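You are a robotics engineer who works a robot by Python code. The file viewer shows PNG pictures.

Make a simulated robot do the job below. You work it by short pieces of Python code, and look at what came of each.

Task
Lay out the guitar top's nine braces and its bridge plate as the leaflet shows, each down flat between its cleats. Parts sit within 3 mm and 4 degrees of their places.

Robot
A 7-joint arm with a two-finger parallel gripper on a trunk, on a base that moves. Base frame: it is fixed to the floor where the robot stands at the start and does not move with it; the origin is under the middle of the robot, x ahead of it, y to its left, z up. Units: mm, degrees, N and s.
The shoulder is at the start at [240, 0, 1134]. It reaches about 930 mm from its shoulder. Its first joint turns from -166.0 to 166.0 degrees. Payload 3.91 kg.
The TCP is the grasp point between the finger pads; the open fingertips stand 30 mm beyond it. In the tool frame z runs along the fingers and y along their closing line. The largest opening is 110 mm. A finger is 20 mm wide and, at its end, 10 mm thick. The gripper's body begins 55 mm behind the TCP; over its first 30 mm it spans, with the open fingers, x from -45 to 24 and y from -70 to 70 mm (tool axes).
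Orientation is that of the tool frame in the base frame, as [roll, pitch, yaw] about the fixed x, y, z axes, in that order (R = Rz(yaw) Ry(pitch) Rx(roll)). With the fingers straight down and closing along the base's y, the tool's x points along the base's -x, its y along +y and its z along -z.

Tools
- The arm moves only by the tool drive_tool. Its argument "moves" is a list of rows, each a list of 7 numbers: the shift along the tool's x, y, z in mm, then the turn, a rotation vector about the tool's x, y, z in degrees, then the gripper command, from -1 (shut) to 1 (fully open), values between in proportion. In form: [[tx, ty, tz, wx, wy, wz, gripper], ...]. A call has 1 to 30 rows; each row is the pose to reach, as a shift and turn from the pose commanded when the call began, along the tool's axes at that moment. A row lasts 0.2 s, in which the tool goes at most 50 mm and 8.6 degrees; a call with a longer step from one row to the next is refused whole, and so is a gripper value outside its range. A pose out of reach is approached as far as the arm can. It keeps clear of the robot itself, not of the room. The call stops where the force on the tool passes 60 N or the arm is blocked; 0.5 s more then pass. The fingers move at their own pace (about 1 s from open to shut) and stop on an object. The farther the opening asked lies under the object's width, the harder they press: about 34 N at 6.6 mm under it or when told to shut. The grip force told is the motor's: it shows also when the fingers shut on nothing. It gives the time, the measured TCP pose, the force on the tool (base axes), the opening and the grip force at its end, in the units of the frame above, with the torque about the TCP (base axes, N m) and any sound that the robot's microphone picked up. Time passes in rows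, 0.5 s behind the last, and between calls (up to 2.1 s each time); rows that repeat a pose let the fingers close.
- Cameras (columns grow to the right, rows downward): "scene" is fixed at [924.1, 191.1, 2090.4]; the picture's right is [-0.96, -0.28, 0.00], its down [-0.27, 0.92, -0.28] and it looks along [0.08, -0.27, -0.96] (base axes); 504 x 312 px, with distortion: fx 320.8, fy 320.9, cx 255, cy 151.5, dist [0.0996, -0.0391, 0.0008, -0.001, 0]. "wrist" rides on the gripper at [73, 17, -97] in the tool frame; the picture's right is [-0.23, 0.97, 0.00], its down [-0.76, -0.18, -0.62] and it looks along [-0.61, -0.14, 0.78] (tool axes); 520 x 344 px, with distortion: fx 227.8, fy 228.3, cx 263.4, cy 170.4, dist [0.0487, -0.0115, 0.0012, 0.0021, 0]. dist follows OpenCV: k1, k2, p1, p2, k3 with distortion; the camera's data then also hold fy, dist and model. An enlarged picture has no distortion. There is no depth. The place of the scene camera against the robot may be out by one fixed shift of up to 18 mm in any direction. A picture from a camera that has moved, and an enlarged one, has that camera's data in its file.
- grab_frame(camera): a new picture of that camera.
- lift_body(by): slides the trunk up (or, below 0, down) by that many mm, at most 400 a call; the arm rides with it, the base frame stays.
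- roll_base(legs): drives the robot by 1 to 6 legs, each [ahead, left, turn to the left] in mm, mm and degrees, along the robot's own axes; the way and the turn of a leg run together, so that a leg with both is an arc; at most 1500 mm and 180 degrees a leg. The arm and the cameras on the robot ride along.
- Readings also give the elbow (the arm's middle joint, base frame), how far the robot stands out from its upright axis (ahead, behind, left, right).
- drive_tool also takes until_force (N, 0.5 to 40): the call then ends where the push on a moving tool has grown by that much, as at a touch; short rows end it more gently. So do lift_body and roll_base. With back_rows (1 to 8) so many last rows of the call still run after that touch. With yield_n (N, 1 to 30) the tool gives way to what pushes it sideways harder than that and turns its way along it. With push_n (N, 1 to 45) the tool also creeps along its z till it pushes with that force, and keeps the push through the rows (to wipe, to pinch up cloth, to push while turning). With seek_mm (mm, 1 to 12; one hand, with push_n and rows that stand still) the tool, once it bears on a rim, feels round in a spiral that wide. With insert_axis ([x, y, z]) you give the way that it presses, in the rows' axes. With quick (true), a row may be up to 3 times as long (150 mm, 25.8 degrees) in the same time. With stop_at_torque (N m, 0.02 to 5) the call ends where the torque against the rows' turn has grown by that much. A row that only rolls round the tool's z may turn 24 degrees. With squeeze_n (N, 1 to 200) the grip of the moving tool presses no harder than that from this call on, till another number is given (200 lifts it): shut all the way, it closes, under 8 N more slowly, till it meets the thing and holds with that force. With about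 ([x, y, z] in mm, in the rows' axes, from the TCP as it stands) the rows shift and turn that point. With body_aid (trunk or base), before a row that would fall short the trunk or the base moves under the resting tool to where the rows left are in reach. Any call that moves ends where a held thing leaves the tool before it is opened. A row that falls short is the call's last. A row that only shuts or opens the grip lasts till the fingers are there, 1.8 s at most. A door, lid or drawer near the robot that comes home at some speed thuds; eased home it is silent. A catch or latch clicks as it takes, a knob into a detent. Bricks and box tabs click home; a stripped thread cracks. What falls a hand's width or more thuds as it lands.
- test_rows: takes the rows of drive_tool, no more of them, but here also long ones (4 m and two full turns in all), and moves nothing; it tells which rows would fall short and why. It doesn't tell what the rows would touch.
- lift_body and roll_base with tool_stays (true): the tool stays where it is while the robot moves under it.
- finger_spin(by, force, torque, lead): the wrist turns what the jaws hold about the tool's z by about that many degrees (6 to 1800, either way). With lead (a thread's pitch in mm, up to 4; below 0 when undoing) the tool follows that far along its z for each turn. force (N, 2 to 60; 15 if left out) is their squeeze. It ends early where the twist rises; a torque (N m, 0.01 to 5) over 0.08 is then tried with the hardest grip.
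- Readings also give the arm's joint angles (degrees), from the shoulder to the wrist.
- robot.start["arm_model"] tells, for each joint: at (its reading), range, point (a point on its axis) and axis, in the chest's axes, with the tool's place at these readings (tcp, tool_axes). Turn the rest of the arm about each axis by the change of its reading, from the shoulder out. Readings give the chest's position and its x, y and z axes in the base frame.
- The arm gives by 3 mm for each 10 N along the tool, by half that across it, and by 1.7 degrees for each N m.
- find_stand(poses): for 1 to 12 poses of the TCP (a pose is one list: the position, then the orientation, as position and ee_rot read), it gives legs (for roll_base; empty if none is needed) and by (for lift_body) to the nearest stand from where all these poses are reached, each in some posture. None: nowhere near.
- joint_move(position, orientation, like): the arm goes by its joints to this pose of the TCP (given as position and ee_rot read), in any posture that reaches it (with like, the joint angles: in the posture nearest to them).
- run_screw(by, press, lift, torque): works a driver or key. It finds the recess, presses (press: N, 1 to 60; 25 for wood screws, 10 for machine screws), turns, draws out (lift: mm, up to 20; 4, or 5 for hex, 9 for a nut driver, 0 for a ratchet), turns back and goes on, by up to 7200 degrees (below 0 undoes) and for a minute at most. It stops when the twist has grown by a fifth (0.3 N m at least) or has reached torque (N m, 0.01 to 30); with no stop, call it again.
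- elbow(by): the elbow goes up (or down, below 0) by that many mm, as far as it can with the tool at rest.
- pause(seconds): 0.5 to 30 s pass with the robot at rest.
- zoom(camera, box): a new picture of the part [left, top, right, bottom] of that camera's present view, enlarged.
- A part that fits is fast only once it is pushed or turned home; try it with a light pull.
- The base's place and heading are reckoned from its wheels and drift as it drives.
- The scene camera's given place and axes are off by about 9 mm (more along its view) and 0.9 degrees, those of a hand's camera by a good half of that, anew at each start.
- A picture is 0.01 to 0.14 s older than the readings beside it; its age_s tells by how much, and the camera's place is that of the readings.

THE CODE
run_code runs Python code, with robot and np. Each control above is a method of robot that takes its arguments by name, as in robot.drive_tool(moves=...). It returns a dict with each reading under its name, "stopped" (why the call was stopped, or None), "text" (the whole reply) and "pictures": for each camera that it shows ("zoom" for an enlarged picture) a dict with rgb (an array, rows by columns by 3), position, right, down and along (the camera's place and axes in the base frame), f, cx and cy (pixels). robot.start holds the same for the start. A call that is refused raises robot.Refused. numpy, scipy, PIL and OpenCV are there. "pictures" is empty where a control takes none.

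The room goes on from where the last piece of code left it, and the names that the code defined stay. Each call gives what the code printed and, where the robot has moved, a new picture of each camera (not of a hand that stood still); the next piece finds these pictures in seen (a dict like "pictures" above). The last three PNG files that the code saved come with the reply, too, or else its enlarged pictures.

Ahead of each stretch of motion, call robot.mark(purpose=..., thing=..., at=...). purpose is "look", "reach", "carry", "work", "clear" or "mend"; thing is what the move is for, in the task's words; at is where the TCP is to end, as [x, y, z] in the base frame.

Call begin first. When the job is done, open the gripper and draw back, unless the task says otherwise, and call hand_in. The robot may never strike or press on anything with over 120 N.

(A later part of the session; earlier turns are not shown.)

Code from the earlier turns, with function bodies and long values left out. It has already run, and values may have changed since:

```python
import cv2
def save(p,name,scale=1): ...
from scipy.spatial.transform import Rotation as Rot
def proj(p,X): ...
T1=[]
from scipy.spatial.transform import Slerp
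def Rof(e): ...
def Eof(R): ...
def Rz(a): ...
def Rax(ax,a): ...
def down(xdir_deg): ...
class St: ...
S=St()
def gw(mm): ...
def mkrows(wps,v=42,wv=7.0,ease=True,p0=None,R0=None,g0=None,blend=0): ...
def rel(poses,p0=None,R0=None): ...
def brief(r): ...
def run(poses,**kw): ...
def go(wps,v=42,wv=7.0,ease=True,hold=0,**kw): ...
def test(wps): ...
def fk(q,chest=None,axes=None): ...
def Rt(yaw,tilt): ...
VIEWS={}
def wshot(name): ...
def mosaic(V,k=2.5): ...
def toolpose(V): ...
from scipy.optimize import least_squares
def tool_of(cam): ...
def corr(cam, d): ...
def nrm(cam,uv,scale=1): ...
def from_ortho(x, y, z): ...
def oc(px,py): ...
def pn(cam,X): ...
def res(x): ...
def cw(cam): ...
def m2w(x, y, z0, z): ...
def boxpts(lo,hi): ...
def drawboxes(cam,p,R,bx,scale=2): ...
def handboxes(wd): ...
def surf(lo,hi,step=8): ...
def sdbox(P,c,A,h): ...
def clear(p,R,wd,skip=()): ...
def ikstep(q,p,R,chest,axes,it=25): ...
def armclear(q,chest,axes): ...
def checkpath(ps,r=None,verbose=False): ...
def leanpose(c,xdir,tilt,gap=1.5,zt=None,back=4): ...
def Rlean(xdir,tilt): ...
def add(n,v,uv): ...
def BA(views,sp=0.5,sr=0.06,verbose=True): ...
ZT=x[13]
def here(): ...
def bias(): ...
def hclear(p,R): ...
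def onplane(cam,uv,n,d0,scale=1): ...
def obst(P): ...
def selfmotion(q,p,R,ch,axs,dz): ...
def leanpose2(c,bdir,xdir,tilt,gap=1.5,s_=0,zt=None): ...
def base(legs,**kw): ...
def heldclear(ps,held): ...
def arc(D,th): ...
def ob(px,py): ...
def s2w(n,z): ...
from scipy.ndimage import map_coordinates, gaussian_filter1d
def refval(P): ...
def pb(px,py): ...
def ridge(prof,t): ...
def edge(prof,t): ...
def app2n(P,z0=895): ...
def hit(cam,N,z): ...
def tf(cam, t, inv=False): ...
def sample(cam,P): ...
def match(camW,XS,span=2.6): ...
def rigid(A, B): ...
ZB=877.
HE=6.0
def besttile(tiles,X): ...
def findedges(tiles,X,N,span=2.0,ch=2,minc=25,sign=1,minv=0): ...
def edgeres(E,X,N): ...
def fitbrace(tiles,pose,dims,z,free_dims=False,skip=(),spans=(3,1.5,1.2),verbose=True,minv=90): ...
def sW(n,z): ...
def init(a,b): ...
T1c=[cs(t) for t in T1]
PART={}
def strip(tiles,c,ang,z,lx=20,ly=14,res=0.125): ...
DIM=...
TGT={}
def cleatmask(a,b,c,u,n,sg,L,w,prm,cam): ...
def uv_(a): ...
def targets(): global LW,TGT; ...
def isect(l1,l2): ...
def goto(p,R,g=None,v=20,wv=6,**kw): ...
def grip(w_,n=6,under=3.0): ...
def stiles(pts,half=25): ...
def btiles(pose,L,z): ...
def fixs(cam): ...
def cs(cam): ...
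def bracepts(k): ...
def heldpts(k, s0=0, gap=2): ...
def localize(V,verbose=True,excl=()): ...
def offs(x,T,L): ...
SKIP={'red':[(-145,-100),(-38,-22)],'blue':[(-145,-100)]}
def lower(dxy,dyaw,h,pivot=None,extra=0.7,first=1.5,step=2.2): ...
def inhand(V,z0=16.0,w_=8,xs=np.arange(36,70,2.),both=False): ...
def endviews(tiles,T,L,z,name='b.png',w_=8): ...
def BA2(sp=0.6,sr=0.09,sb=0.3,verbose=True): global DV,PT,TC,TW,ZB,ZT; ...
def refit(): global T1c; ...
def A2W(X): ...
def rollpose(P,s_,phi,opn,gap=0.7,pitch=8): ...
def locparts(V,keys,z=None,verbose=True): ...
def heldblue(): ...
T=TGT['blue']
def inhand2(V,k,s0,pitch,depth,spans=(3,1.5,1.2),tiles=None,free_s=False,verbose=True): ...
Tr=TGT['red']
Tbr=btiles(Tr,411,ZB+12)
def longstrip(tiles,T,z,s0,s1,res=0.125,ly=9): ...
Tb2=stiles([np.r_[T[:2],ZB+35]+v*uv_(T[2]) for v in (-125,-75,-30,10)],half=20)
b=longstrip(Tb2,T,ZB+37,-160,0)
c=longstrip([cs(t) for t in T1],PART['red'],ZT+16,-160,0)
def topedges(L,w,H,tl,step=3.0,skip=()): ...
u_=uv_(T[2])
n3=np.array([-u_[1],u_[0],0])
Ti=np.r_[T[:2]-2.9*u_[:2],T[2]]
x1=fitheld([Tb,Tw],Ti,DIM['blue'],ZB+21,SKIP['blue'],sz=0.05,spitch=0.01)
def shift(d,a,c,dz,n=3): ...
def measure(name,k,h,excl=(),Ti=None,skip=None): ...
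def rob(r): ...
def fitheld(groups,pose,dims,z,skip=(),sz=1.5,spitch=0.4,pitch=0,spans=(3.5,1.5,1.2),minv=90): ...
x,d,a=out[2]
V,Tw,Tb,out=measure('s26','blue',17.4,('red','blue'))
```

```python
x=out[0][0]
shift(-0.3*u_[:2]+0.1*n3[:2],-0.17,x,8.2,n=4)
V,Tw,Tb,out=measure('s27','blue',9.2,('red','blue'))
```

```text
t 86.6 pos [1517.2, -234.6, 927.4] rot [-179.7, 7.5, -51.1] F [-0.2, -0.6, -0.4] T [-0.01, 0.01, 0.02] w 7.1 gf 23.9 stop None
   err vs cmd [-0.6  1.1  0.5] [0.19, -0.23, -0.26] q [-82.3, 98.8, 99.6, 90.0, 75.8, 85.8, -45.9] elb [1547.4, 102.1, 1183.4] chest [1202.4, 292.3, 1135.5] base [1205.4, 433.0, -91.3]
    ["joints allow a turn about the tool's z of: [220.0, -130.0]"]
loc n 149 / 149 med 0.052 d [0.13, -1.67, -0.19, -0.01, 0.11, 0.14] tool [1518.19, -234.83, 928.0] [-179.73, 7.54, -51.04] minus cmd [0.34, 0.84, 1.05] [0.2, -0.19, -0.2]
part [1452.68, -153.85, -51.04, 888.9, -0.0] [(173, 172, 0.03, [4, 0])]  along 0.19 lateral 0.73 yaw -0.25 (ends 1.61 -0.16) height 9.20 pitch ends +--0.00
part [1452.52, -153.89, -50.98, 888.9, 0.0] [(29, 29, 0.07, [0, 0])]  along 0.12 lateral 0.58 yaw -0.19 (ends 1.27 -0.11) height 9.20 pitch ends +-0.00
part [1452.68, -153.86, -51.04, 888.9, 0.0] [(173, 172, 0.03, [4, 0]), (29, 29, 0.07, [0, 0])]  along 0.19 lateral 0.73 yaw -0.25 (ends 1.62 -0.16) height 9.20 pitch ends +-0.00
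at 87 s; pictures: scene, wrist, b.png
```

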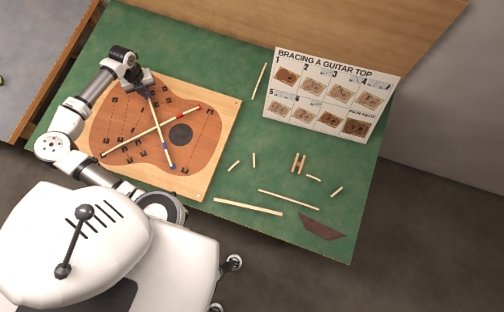

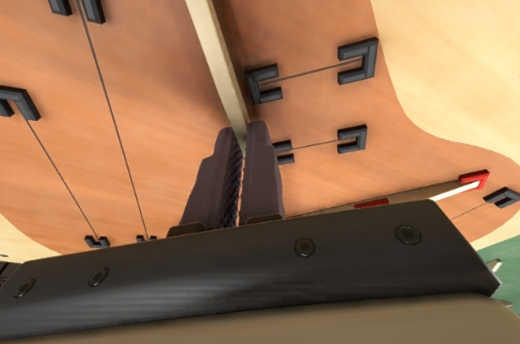

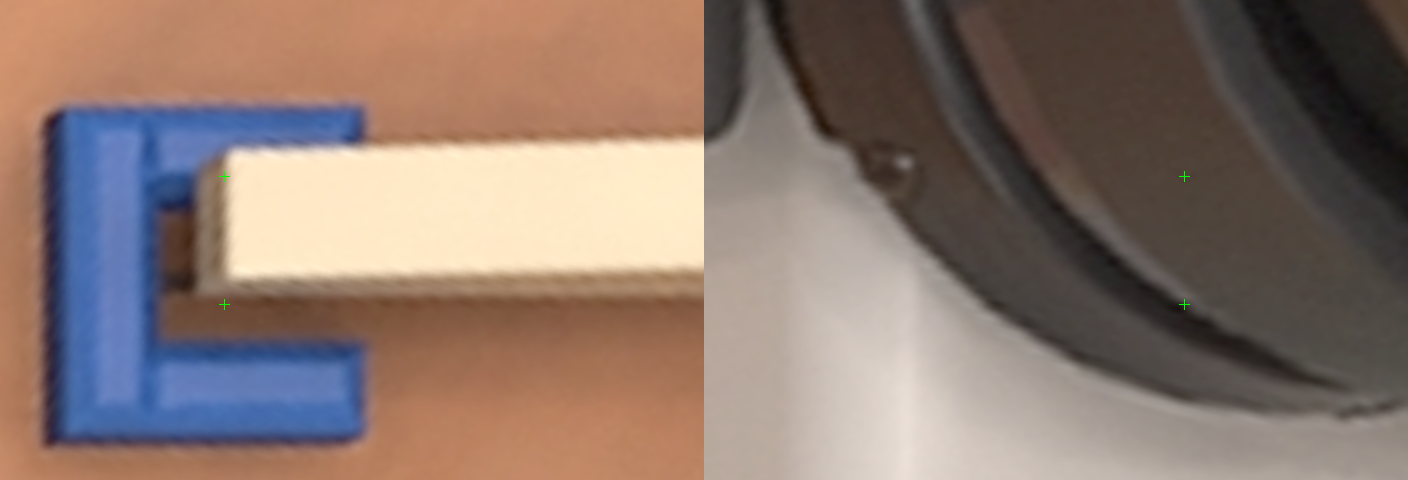

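```python
r=lower(-0.35*n3[:2],0.13,9.6,extra=0.5,first=1.0,step=1.6)
V,Tw,Tb,out=measure('s28','blue',0,('red','blue'));inhand2(V,'blue',100.5,7.5,8.5)
save(longstrip(stiles([np.r_[T[:2],ZB+16]+v*uv_(T[2]) for v in (-125,-75,-30,10)],half=20),T,ZB+16,-160,0,ly=20),'a.png')
```

```text
t 88.4 pos [1517.1, -235.1, 919.3] rot [-180.0, 7.3, -50.7] F [0.3, -1.5, 5.3] T [0.14, 0.11, -0.04] w 7.1 gf 24.4 stop None
   err vs cmd [-0.5  0.8  2.5] [-0.15, -0.13, 0.05] q [-82.3, 98.1, 100.3, 90.2, 76.5, 84.9, -46.4] elb [1548.6, 100.2, 1179.7] chest [1201.0, 292.2, 1136.7] base [1205.4, 433.0, -91.3]
    ["joints allow a turn about the tool's z of: [220.0, -140.0]"]
loc n 139 / 139 med 0.047 d [-0.79, -0.48, 0.46, -0.02, -0.0, -0.01] tool [1518.07, -234.57, 918.89] [-179.94, 7.31, -50.6] minus cmd [0.49, 1.33, 2.04] [-0.11, -0.16, 0.14]
part [1452.14, -154.23, -50.7, 879.7, 0.0] [(173, 171, 0.05, [4, 0])]  along 0.15 lateral 0.08 yaw 0.09 (ends -0.25 0.40) height 0.00 pitch ends +-0.00
part [1452.0, -154.3, -50.6, 879.7, 0.0] [(31, 31, 0.06, [0, 0])]  along 0.11 lateral -0.08 yaw 0.19 (ends -0.76 0.60) height 0.00 pitch ends +-0.00
part [1452.16, -154.22, -50.69, 879.7, 0.0] [(174, 172, 0.05, [4, 0]), (31, 31, 0.09, [0, 0])]  along 0.14 lateral 0.10 yaw 0.10 (ends -0.27 0.46) height 0.00 pitch ends +-0.00
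inhand lat 0.58 depth 7.61 yaw -0.03 pitch 7.33 s 100.45 59 0.017
at 88 s; pictures: scene, wrist, b.png, a.png
```

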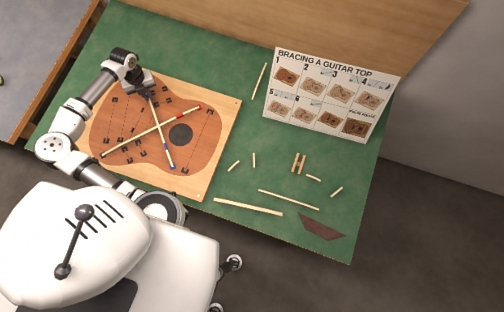

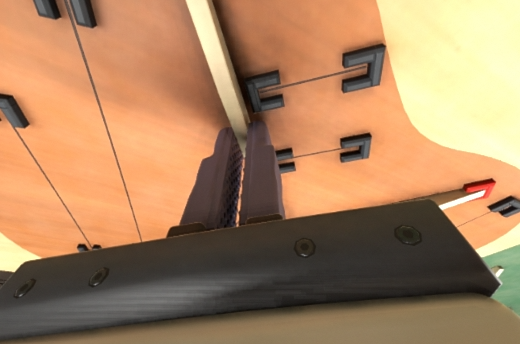

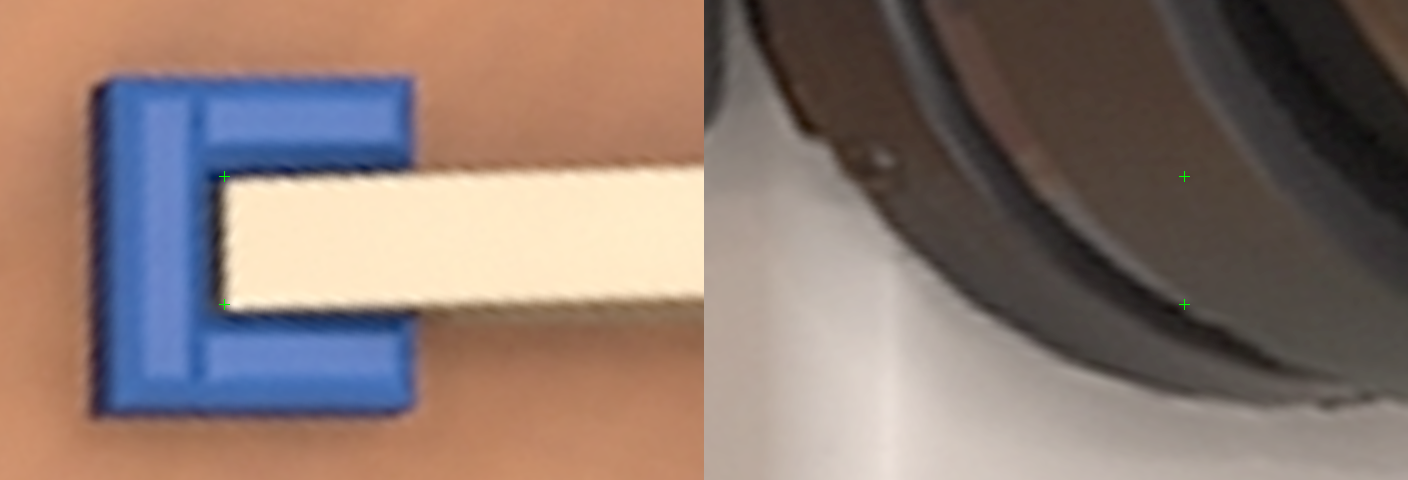

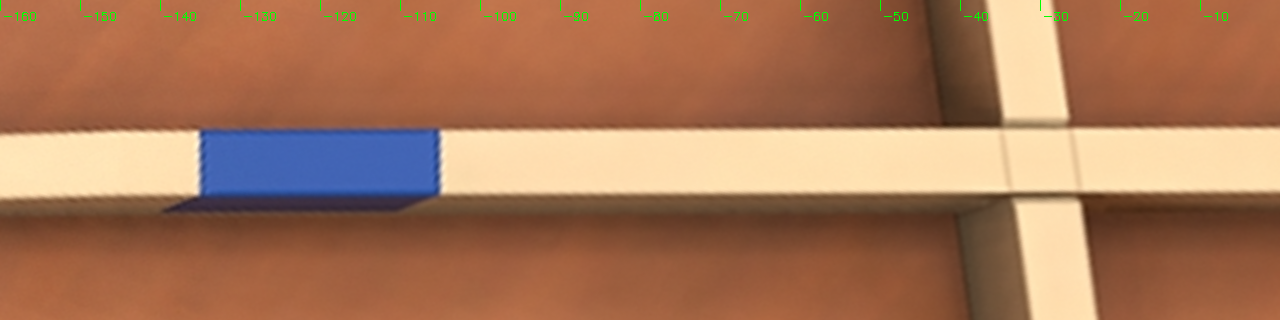

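```python
S.p=S.p+[0.4,1.0,0.8]
robot.mark(purpose='clear',thing='the blue X brace',at=[float(S.p[0]),float(S.p[1]),float(S.p[2]+40)])
r=run([(S.p,S.R,gw(17))]*3,squeeze_n=7)
P=PART['trans'];pg=np.r_[P[:2],ZT+33];Rg=down(P[2]+180)
wp=[(S.p+[2,-2,30],None,gw(20)),([1440,-215,985],down(-72),gw(24)),([1250,-150,995],down(-112),gw(26)),([1075,-45,985],down(-152),gw(26)),(pg+[8,-18,58],Rz(4)@Rg,gw(26)),(pg+[0,0,28],Rg,gw(26))]
ps=mkrows(wp,v=42,wv=8);checkpath(ps+[(pg,Rg,gw(26))]);t=robot.test_rows(moves=rel(ps+[(pg,Rg,gw(26))]))['text'];print(t,r['width'])
if t.startswith('every') and r['width']>12:
    robot.mark(purpose='reach',thing='the transverse brace',at=[float(v) for v in pg])
    r=run(ps)
    V=wshot('s29');save(mosaic(V),'a.png');Tw=locparts(V,['trans','toneL','F2','F3'])
    Tb=btiles(T,411,ZB+8);offs(fitheld([Tb],T,DIM['blue'],ZB,SKIP['blue'],sz=0.05,spitch=0.01),T,411);endviews(Tb,T,411,ZB+6)
```

```text
t 89.8 pos [1517.0, -235.1, 919.3] rot [-180.0, 7.3, -50.7] F [0.2, 0.0, 0.1] T [-0.01, 0.01, 0.02] w 17.0 gf 0.0 stop None
   err vs cmd [-1.  -0.2  1.7] [-0.15, -0.13, 0.05] q [-82.4, 98.2, 100.2, 90.3, 76.5, 84.9, -46.4] elb [1545.1, 102.6, 1179.8] chest [1201.1, 292.0, 1136.6] base [1205.4, 433.0, -91.3]
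    ['mean force: [-0.13, -0.12, 0.29]', "joints allow a turn about the tool's z of: [220.0, -140.0]"]
rows 21 ik err 49.9 q end [-19.6 103.6 103.  147.   95.2  72.  -48.9] elbow [1275.9 -152.8 1213.7]
{'hand/panel': (273.6, 'cam', 0), 'hand/roomwall': (289.9, 'cam', 0), 'hand/leaf': (205.5, 'cam', 9), 'hand/leafbase': (237.1, 'f-', 12), 'hand/prop': (251.8, 'cam', 12), 'hand/table': (3.0, 'f-', 20), 'arm/panel': (315.1, 'fore', 0), 'arm/roomwall': (330.8, 'fore', 0), 'arm/leaf': (273.0, 'wrist', 10), 'arm/leafbase': (299.8, 'wrist', 11), 'arm/prop': (314.9, 'wrist', 12), 'arm/table': (117.3, 'wrist', 20)}
would fall short: row 16, 17, 18, 19, 20, 21 (row 16: joint 4 at its end (1 is at the shoulder); short by 34.0 mm and 6.0 degrees; the last pose is in reach with the trunk moved by -200.0 mm; with body_aid the robot looks for a place from which the rows are in reach) 17.0
at 90 s; pictures: scene, wrist
```

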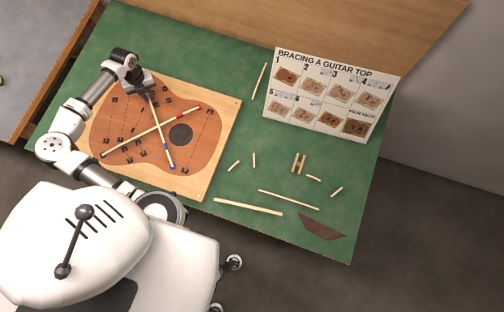

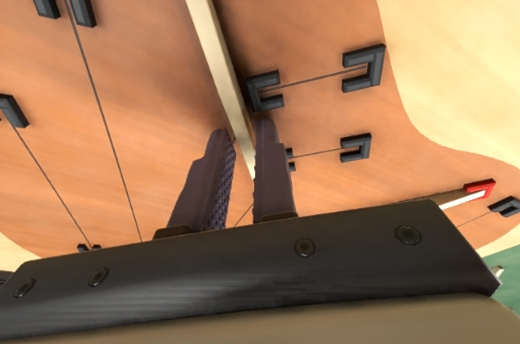

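```python
P=PART['trans'];pg=np.r_[P[:2],ZT+33]-70*uv_(P[2]);Rg=down(P[2]+180)
wp=[(S.p+[2,-2,30],None,gw(20)),([1440,-215,985],down(-72),gw(24)),([1250,-175,995],down(-105),gw(26)),([1070,-115,990],down(-140),gw(26)),([965,-15,965],down(-166),gw(26)),(pg+[0,-10,50],Rz(2)@Rg,gw(26)),(pg+[0,0,28],Rg,gw(26))]
ps=mkrows(wp,v=42,wv=8);checkpath(ps+[(pg,Rg,gw(26))]);t=robot.test_rows(moves=rel(ps+[(pg,Rg,gw(26))]))['text'];print(t)
if t.startswith('every'):
    robot.mark(purpose='reach',thing='the transverse brace',at=[float(v) for v in pg])
    r=run(ps)
    V=wshot('s29');save(mosaic(V),'a.png');Tw=locparts(V,['trans','toneL','F2','F3'])
    Tb=btiles(T,411,ZB+8);offs(fitheld([Tb],T,DIM['blue'],ZB,SKIP['blue'],sz=0.05,spitch=0.01),T,411);endviews(Tb,T,411,ZB+6)
```

```text
rows 22 ik err 0.3 q end [ -7.8 101.9 102.  141.9  92.   73.3 -49.6] elbow [1204.2 -163.4 1203.5]
{'hand/panel': (273.5, 'cam', 0), 'hand/roomwall': (289.8, 'cam', 0), 'hand/leaf': (176.1, 'cam', 11), 'hand/leafbase': (192.7, 'f-', 12), 'hand/prop': (205.2, 'cam', 12), 'hand/table': (3.0, 'f-', 21), 'arm/panel': (315.0, 'fore', 0), 'arm/roomwall': (330.8, 'fore', 0), 'arm/leaf': (237.5, 'wrist', 11), 'arm/leafbase': (271.5, 'wrist', 12), 'arm/prop': (265.3, 'wrist', 13), 'arm/table': (118.0, 'wrist', 21)}
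every row is in reach
t 94.6 pos [930.8, 53.9, 918.9] rot [-179.8, 0.4, -174.7] F [0.2, -0.1, -0.3] T [-0.04, -0.05, 0.03] w 25.8 gf 0.0 stop None
   err vs cmd [-2.8  1.3 -2.7] [-0.16, -0.42, 0.15] q [-8.2, 103.3, 97.2, 141.8, 87.1, 75.6, -49.0] elb [1207.6, -161.1, 1217.0] chest [1201.1, 291.9, 1136.6] base [1205.4, 433.0, -91.3]
    ["joints allow a turn about the tool's z of: [220.0, -120.0]"]
locp n 212 / 238 med 0.119 tool [930.29, 53.15, 920.02] minus cmd [-3.29, 0.59, -1.6] [-0.1, -0.7, 0.42]
part [1452.23, -154.19, -50.68, 879.7, 0.0] [(224, 222, 0.06, [0, 4])]  along 0.17 lateral 0.16 yaw 0.11 (ends -0.22 0.54) height 0.00 pitch ends +-0.00
at 95 s; pictures: scene, wrist, a.png, b.png
```

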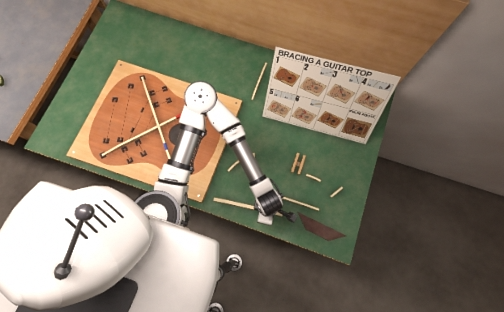

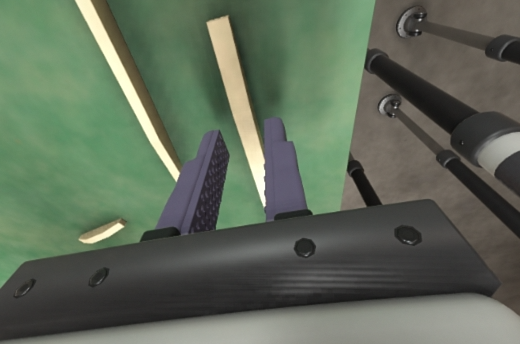

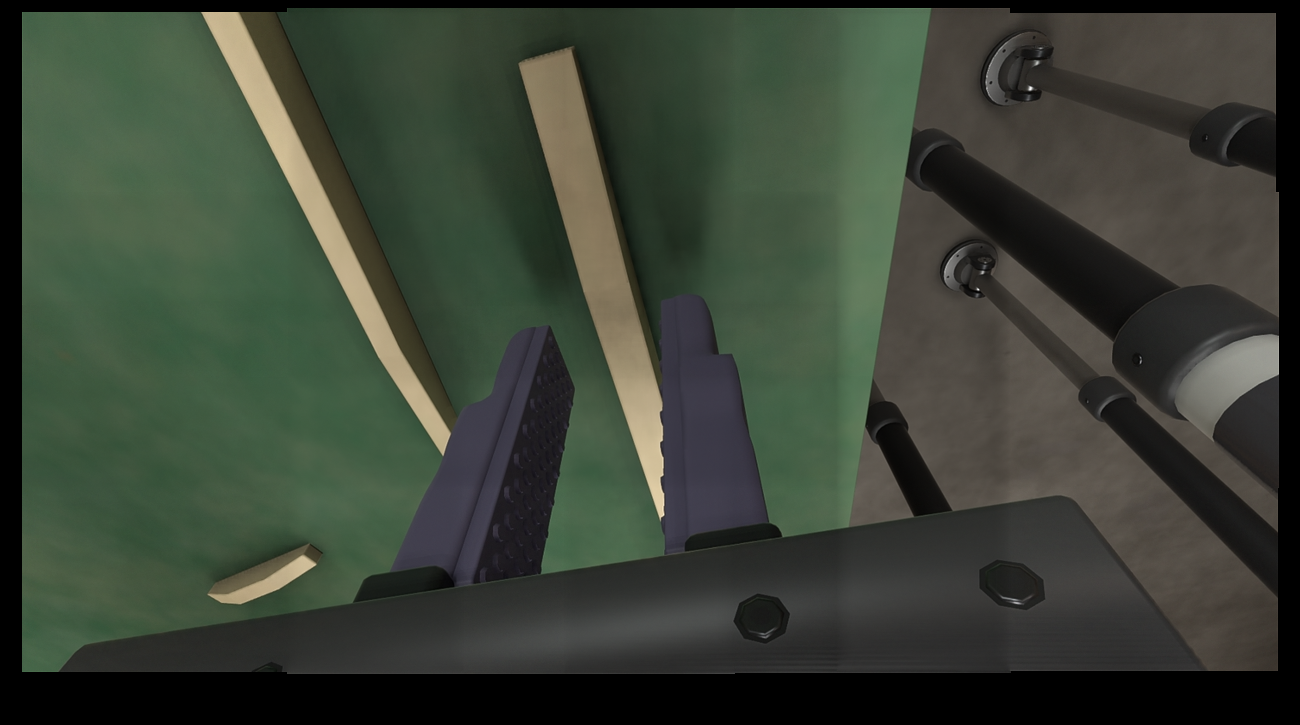

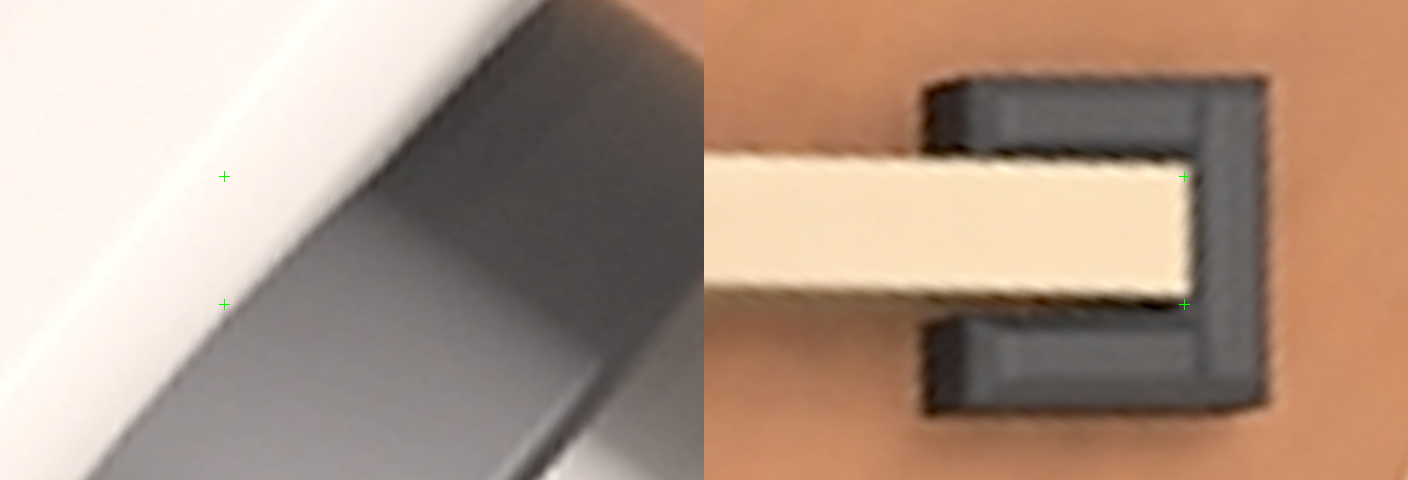

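```python
S.R=Rax([0,1,0],-0.35)@S.R;S.p=np.array([930.6,53.3,919.6])
r=run(mkrows([(pg,Rg,gw(21))],v=14))
r=grip(12,12,under=3.5)
V=wshot('s30');save(mosaic(V),'a.png');Tw=locparts(V,['toneL','F2','F3'])
Tb=btiles(P,264,ZT+8)
xt=fitbrace(Tb,P[:3],DIM['trans'],ZT);xw=fitbrace(Tw,P[:3],DIM['trans'],ZT)
```

```text
t 95.9 pos [934.6, 52.2, 892.4] rot [-179.9, -0.1, -174.8] F [-0.4, -0.6, 0.7] T [0.03, 0.01, -0.03] w 22.9 gf 0.0 stop None
   err vs cmd [ 1.  -0.4 -1.2] [-0.11, 0.09, 0.05] q [-8.2, 101.5, 101.9, 142.1, 92.3, 73.7, -49.5] elb [1205.6, -165.0, 1201.7] chest [1201.1, 292.0, 1136.7] base [1205.4, 433.0, -91.3]
    ["joints allow a turn about the tool's z of: [220.0, -120.0]"]
t 97.5 pos [934.6, 52.3, 892.4] rot [-179.9, -0.1, -174.8] F [-1.0, 0.0, -0.4] T [0.01, 0.01, 0.03] w 11.6 gf 12.4 stop None
   err vs cmd [ 1.  -0.3 -1.2] [-0.11, 0.09, 0.05] q [-8.2, 101.5, 101.9, 142.1, 92.3, 73.7, -49.6] elb [1205.6, -165.0, 1201.7] chest [1201.1, 292.0, 1136.6] base [1205.4, 433.0, -91.3]
    ['mean force: [0.09, 0.11, -0.16]', "joints allow a turn about the tool's z of: [220.0, -120.0]"]
locp n 87 / 87 med 0.032 tool [938.62, 49.17, 890.68] minus cmd [5.04, -3.4, -2.94] [0.01, 0.03, 0.06]
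[1003.76, 57.99, 5.37, 264.07, 12.04, 14.2] n 108 / 182 med 0.044 ends [1, 4]
Traceback (most recent call last):
  File "code79", line 7, in <module>
    xt=fitbrace(Tb,P[:3],DIM['trans'],ZT);xw=fitbrace(Tw,P[:3],DIM['trans'],ZT)
                                             ~~~~~~~~^^^^^^^^^^^^^^^^^^^^^^^^^^
  File "code46", line 43, in fitbrace
    sol=least_squares(lambda y:np.r_[edgeres(E,*model(y))/0.15,(y-np.r_[pose,dims[:3]])/sg],x,loss='cauchy');x=sol.x
  File "code46", line 43, in <lambda>
    sol=least_squares(lambda y:np.r_[edgeres(E,*model(y))/0.15,(y-np.r_[pose,dims[:3]])/sg],x,loss='cauchy');x=sol.x
                                     ~~~~~~~^^^^^^^^^^^^^
  File "code46", line 34, in edgeres
    Q=O+D*((X[I,2]-O[:,2])/D[:,2])[:,None];return ((Q-X[I])*N[I]).sum(1)
            ~^^^^^
IndexError: arrays used as indices must be of integer (or boolean) type
at 98 s; pictures: scene, wrist, a.png
```

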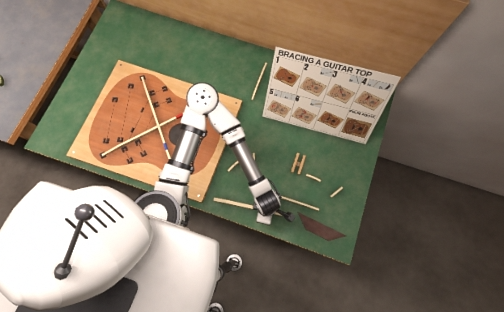

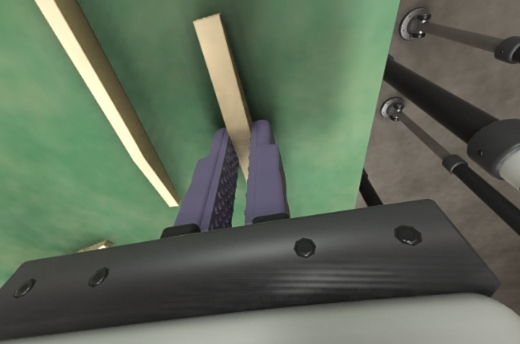

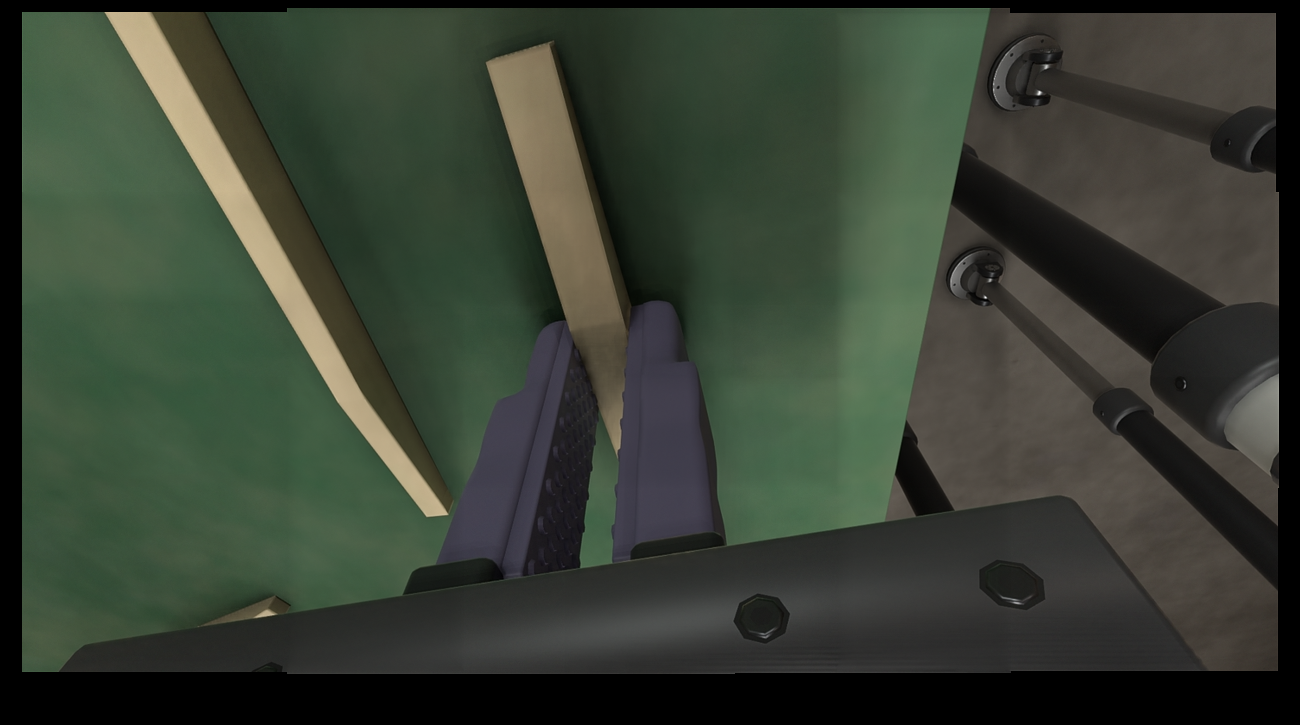

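```python
xi=inhand2(V,'trans',70,0,2.5)
T=TGT['trans'];Rp=down(T[2]);s0=xi[4];dep=2.4
ph=np.r_[T[:2],ZB]+s0*uv_(T[2])+[0,0,30+dep+9.5]
p0_=S.p.copy()
wp=[(p0_+[0,-3,30],None,None),([965,-25,960],down(196),None),([1070,-120,965],down(228),None),([1200,-185,960],down(258),None),(ph+[-12,0,18],Rz(-1)@Rp,None),(ph,Rp,None)]
ps=mkrows(wp,v=36,wv=7);checkpath(ps);heldclear(ps,heldpts('trans',-70));t=robot.test_rows(moves=rel(ps))['text'];print(t)
if t.startswith('every'):
    robot.mark(purpose='carry',thing='the transverse brace',at=[float(ph[0]),float(ph[1]),float(ZB+32)])
    r=run(ps)
    V,Tw,Tb,out=measure('s31','trans',9.5,('red','blue','trans'));save(V['cam'],'a.png');inhand2(V,'trans',70,0,2.5)
```

```text
inhand lat 0.04 depth 1.04 yaw 0.05 pitch -1.23 s 68.38 21 0.006
rows 17 ik err 0.1 q end [-72.9 104.2  99.2 125.5  83.5  74.5 -50.3] elbow [1519.9   47.9 1219.2]
{'hand/panel': (324.8, 'cam', 15), 'hand/roomwall': (340.5, 'cam', 15), 'hand/leaf': (137.0, 'cam', 12), 'hand/leafbase': (173.9, 'f+', 11), 'hand/prop': (180.3, 'cam', 11), 'hand/table': (19.7, 'f-', 0), 'arm/panel': (355.5, 'wrist', 15), 'arm/roomwall': (371.2, 'wrist', 15), 'arm/leaf': (207.6, 'wrist', 12), 'arm/leafbase': (239.6, 'wrist', 11), 'arm/prop': (246.5, 'wrist', 9), 'arm/table': (134.7, 'wrist', 0)}
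held {'panel': (362.8, 15), 'roomwall': (378.6, 15), 'leaf': (125.9, 11), 'leafbase': (128.2, 10), 'prop': (165.6, 8), 'table': (17.7, 0)}
every row is in reach
t 101.3 pos [1270.5, -194.9, 921.0] rot [179.5, 0.0, -92.0] F [0.1, -0.1, -0.6] T [-0.03, -0.02, 0.0] w 11.6 gf 12.4 stop None
   err vs cmd [ 3.1 -0.8 -0.6] [0.02, 0.5, -0.28] q [-73.3, 104.0, 99.0, 125.3, 83.3, 74.3, -49.4] elb [1523.5, 51.5, 1215.1] chest [1202.4, 292.9, 1135.5] base [1205.4, 433.0, -91.3]
    ["joints allow a turn about the tool's z of: [220.0, -120.0]"]
loc n 63 / 63 med 0.028 d [-0.53, -0.5, 0.49, -0.1, 0.11, -0.06] tool [1270.36, -195.32, 920.88] [179.54, -0.06, -91.87] minus cmd [2.96, -1.25, -0.73] [-0.05, 0.47, -0.16]
part [1272.36, -126.0, -91.62, 889.2, -0.0] [(130, 118, 0.07, [4, 0])]  along 0.19 lateral 2.91 yaw 0.10 (ends 2.68 3.15) height 9.50 pitch ends +--0.00
part [1272.42, -127.11, -92.01, 889.2, 0.0] [(21, 21, 0.03, [0, 4])]  along 1.30 lateral 3.00 yaw -0.29 (ends 3.67 2.34) height 9.50 pitch ends +-0.00
part [1272.33, -125.98, -91.67, 889.2, 0.0] [(129, 113, 0.06, [4, 0]), (18, 4, 0.53, [0, 0])]  along 0.17 lateral 2.89 yaw 0.05 (ends 2.77 3.00) height 9.50 pitch ends +-0.00
inhand lat 0.28 depth 1.48 yaw -0.01 pitch -0.13 s 68.27 26 0.014
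at 101 s; pictures: scene, wrist, b.png, a.png
```

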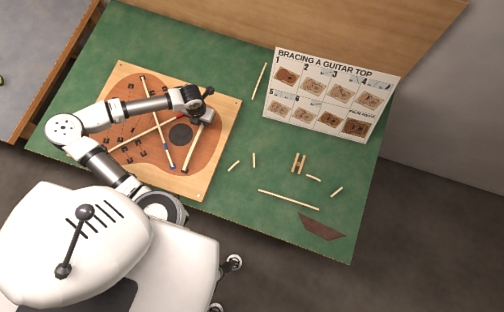

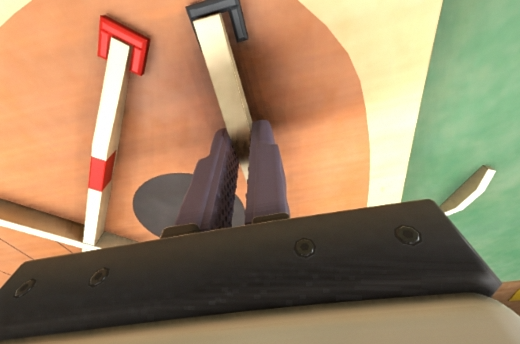

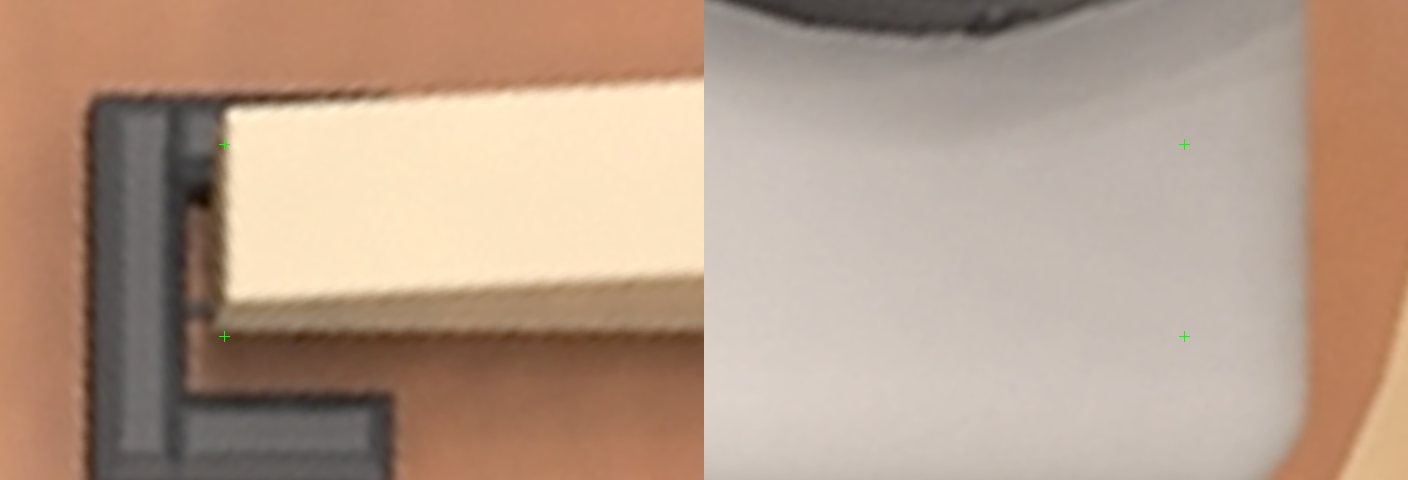

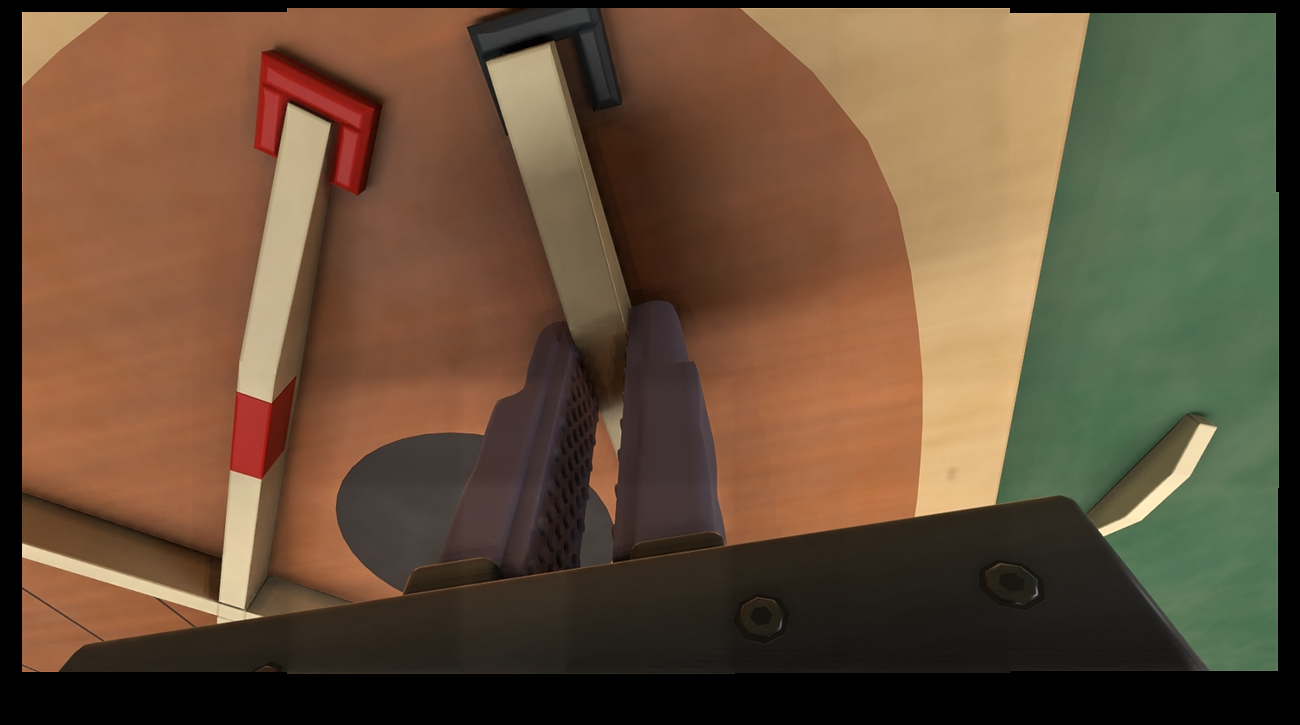

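```python
def wend(Tw,T,L,w_,hs,sg=1,name='a.png'):
    ims=[]
    for h in hs:
        im=strip(Tw,np.r_[T[:2],0]+sg*(L/2-4)*uv_(T[2]),T[2],ZB+h,16,15,0.0625);im=np.clip(255*(im/255.)**0.6,0,255).astype(np.uint8)
        for yy in (-w_/2,w_/2): cv2.drawMarker(im,(int(256+sg*64),int(240-yy*16)),(0,255,0),cv2.MARKER_CROSS,11)
        ims.append(im)
    save(np.hstack(ims),name)
wend(Tw,T,264,12,(0,6,15.5))
wend(T1c,T,264,12,(0,6),1,'b.png');wend(T1c,T,264,12,(0,6),-1,'c.png')
```

```text
at 101 s; pictures: a.png, b.png, c.png
```

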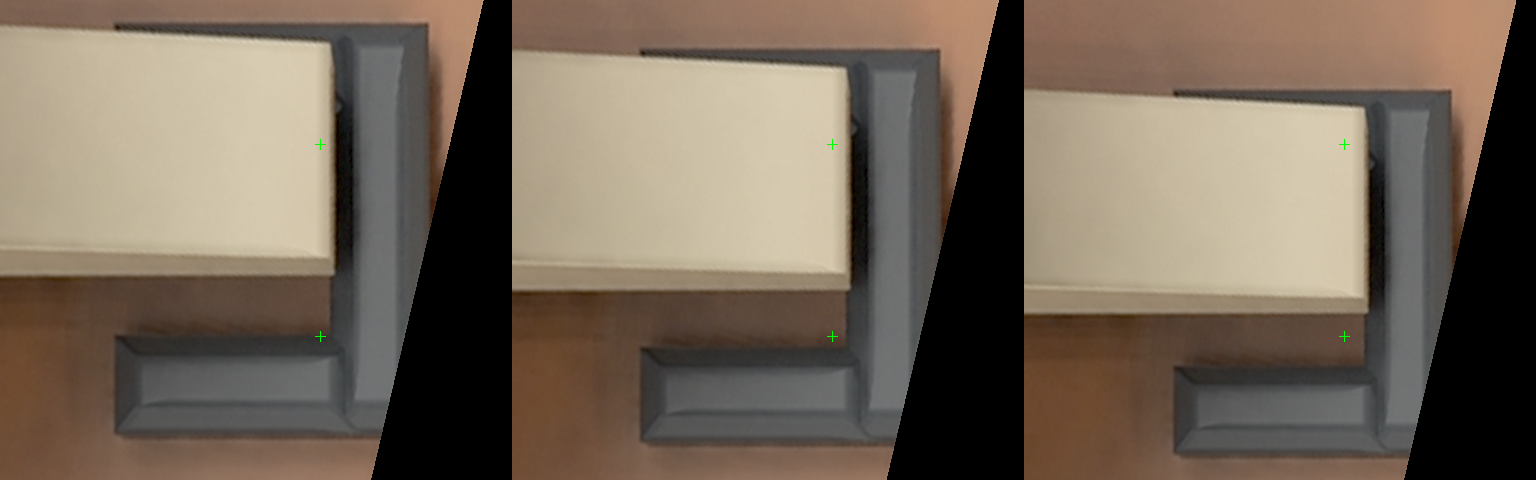

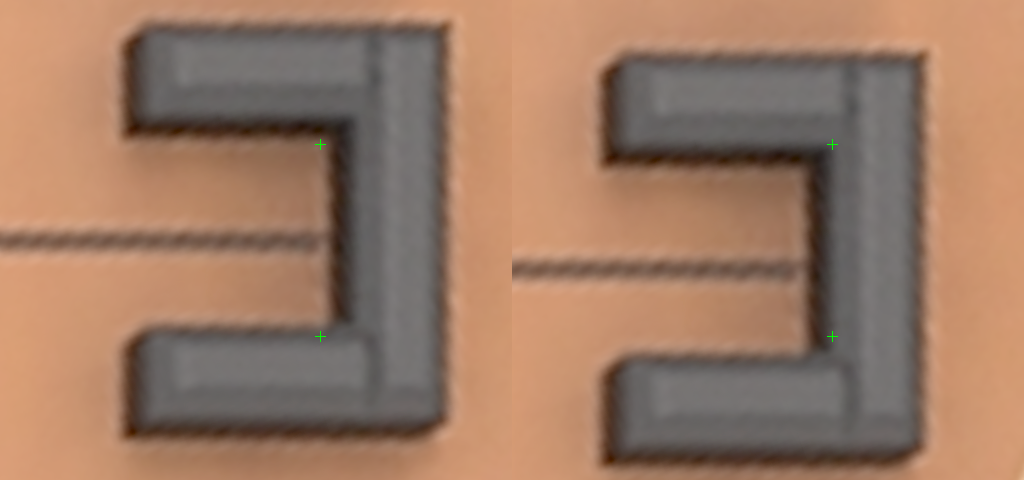

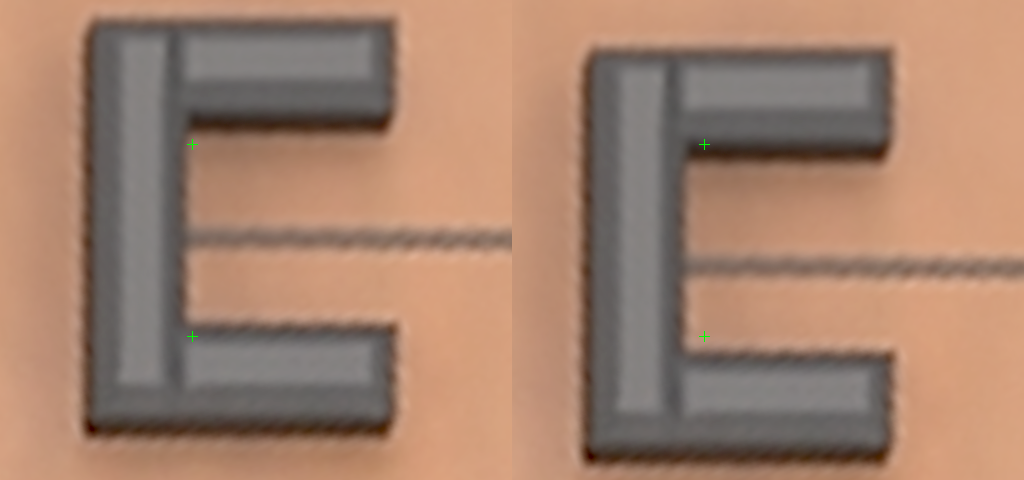

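```python
def edges_tool(V,k,s0,dep,xs):
    c=V['cam'];pt,Rt_=tool_of(c);tl=[cw(t) for t in V['tiles']];L,w_,H,tp=DIM[k];out=[]
    for x in xs:
        h=min(H,HE+(H-HE)*(L/2-abs(x+s0))/tp);row=[]
        for sg in(-1,1):
            X=np.array([(x+dx,sg*w_/2,30+dep-h) for dx in np.linspace(-3,3,7)]);N=np.array([(0,sg,0.)]*7)
            E=findedges(tl,X@Rt_.T+pt,N@Rt_.T,span=1.2,minv=90,minc=12);E=[(i,Rt_.T@(o-pt),Rt_.T@d) for i,o,d in E]
            row.append(sg*np.median(edgeres(E,X,N)) if E else np.nan)
        out.append(row)
    return np.array(out)
for nm in ('s30','s31'): print(np.round(edges_tool(VIEWS[nm],'trans',68.3,2.4,[22,32,42,52,58]).T,2).tolist())
print(np.round(Eof(tool_of(VIEWS['s30']['cam'])[1]),2).tolist(),np.round(Eof(tool_of(VIEWS['s31']['cam'])[1]),2).tolist())
```

```text
[[nan, -0.25, -0.05, 0.03, 0.07], [nan, nan, nan, nan, nan]]
[[nan, nan, nan, 0.05, 0.09], [0.26, 0.18, nan, 0.14, 0.11]]
[-179.88, -0.1, -174.97] [179.56, -0.18, -91.98]
at 101 s; pictures: none, as the robot has not moved
```

```python
u_=uv_(T[2]);n3=np.array([-u_[1],u_[0],0])
shift(0.5*u_[:2]+2.95*n3[:2],0.0,T,1.0)
V,Tw,Tb,out=measure('s32','trans',8.0,('red','blue','trans'));wend(Tw,T,264,12,(0,6,14))
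```

```text
t 102.3 pos [1266.4, -196.1, 921.7] rot [179.6, -0.1, -92.0] F [0.2, 0.3, 0.5] T [-0.02, -0.03, -0.01] w 11.6 gf 13.1 stop None
   err vs cmd [ 1.9 -2.6  1.1] [-0.09, 0.4, -0.28] q [-72.9, 104.0, 99.0, 125.5, 83.4, 74.3, -49.9] elb [1520.2, 48.4, 1216.5] chest [1202.4, 292.9, 1135.5] base [1205.4, 433.0, -91.3]
    ["joints allow a turn about the tool's z of: [220.0, -120.0]"]
loc n 63 / 64 med 0.025 d [-0.32, -1.08, -0.49, -0.01, 0.06, -0.06] tool [1267.31, -195.11, 920.4] [179.6, -0.07, -91.88] minus cmd [2.84, -1.63, -0.2] [-0.06, 0.4, -0.16]
part [1269.74, -125.88, -91.65, 887.7, -0.0] [(130, 124, 0.07, [4, 0])]  along 0.15 lateral 0.29 yaw 0.07 (ends 0.13 0.44) height 8.00 pitch ends +--0.00
part [1269.72, -126.86, -92.07, 887.7, 0.0] [(23, 23, 0.06, [0, 4])]  along 1.13 lateral 0.31 yaw -0.35 (ends 1.12 -0.51) height 8.00 pitch ends +-0.00
part [1269.68, -126.84, -91.73, 887.7, 0.0] [(126, 114, 0.06, [0, 0]), (22, 8, 0.64, [0, 4])]  along 1.11 lateral 0.26 yaw -0.01 (ends 0.29 0.24) height 8.00 pitch ends +-0.00
at 102 s; pictures: scene, wrist, b.png, a.png
```

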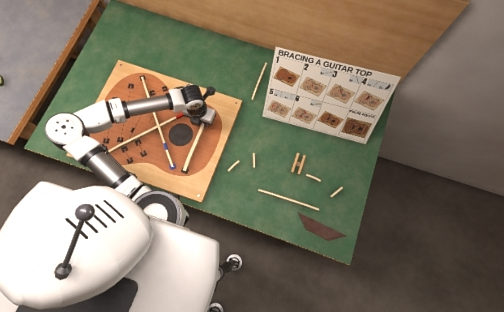

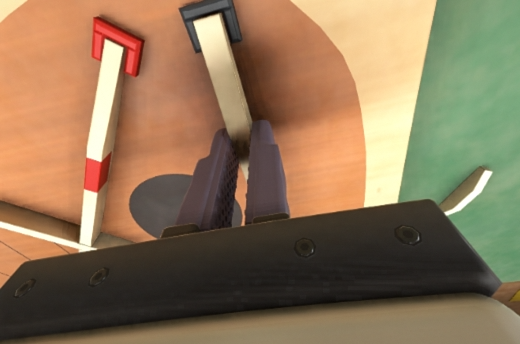

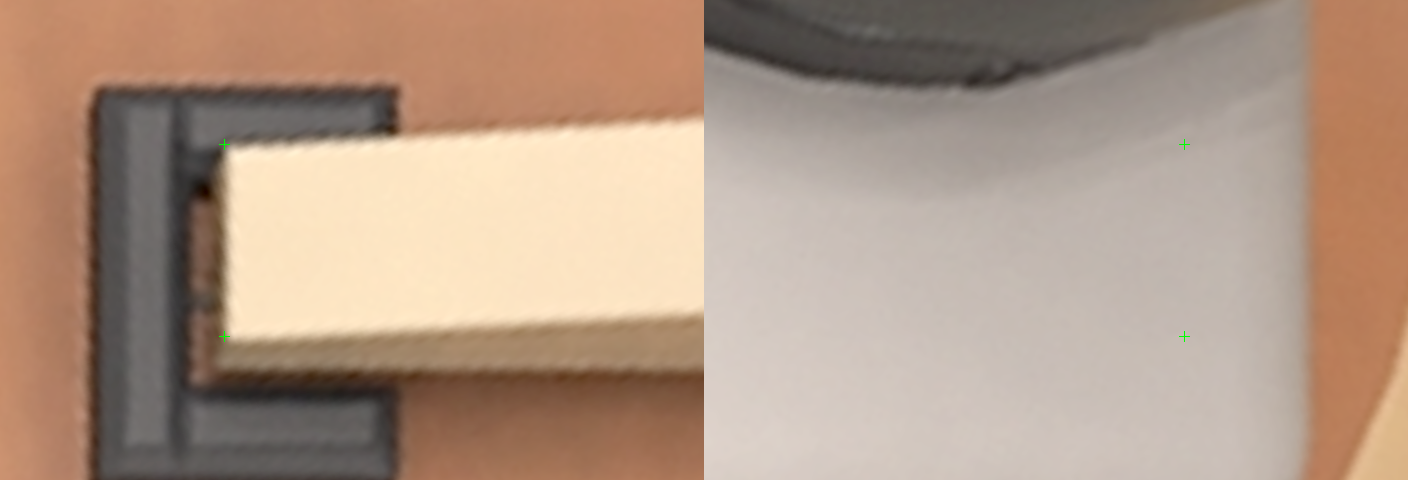

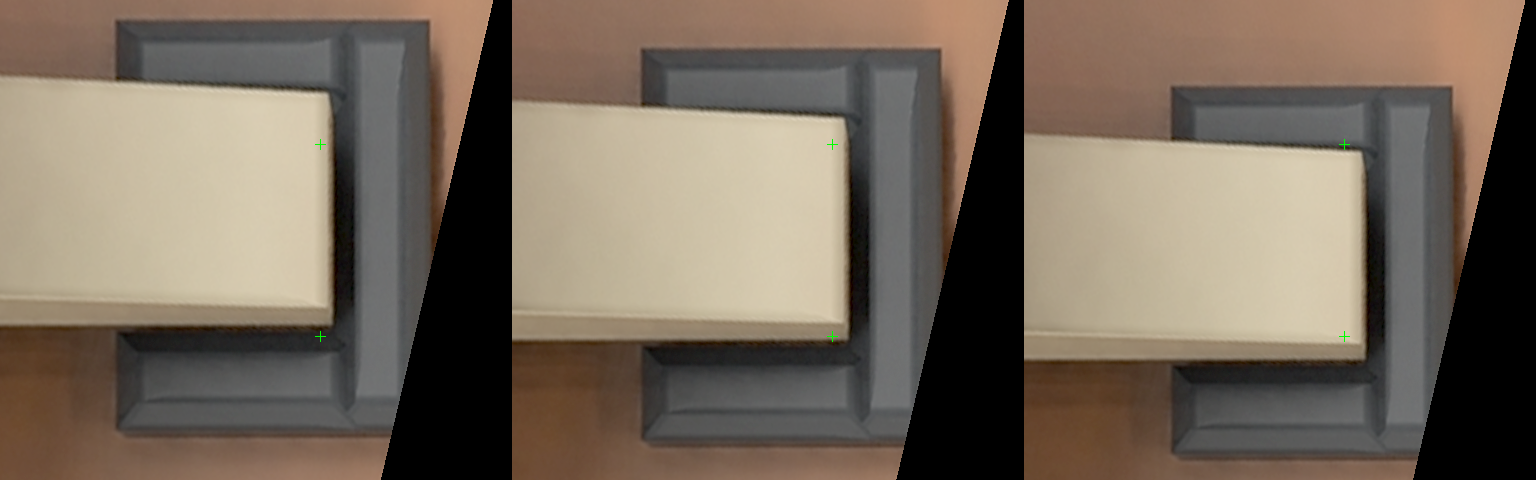

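```python
r=lower(-0.55*u_[:2]+0.1*n3[:2],0.0,8.5,extra=0.4,first=1.0,step=1.8)
V,Tw,Tb,out=measure('s33','trans',0,('red','blue','trans'));wend(Tw,T,264,12,(0,6))
```

```text
t 104.0 pos [1266.0, -194.4, 913.6] rot [179.6, 0.0, -92.0] F [0.7, 0.2, 4.8] T [0.08, -0.05, 0.01] w 11.6 gf 12.5 stop None
   err vs cmd [ 1.4 -1.5  1.9] [0.01, 0.4, -0.28] q [-72.7, 103.5, 100.1, 125.5, 84.3, 73.8, -50.2] elb [1518.2, 46.3, 1212.3] chest [1202.4, 293.3, 1135.7] base [1205.4, 433.0, -91.3]
    ["joints allow a turn about the tool's z of: [220.0, -120.0]"]
loc n 52 / 53 med 0.024 d [-0.04, -2.19, 0.59, -0.07, 0.1, -0.0] tool [1267.29, -194.16, 912.89] [179.63, 0.02, -91.85] minus cmd [2.7, -1.23, 1.18] [0.03, 0.37, -0.13]
part [1269.76, -124.97, -91.65, 879.7, -0.0] [(129, 128, 0.07, [4, 0])]  along -0.76 lateral 0.28 yaw 0.07 (ends 0.13 0.44) height 0.00 pitch ends +--0.00
part [1269.91, -125.79, -92.08, 879.7, 0.0] [(19, 18, 0.07, [0, 4])]  along 0.05 lateral 0.46 yaw -0.36 (ends 1.30 -0.38) height 0.00 pitch ends +-0.00
part [1269.71, -125.75, -91.71, 879.7, 0.0] [(129, 119, 0.07, [0, 0]), (19, 8, 0.48, [0, 4])]  along 0.02 lateral 0.26 yaw 0.01 (ends 0.24 0.28) height 0.00 pitch ends +-0.00
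at 104 s; pictures: scene, wrist, b.png, a.png
```

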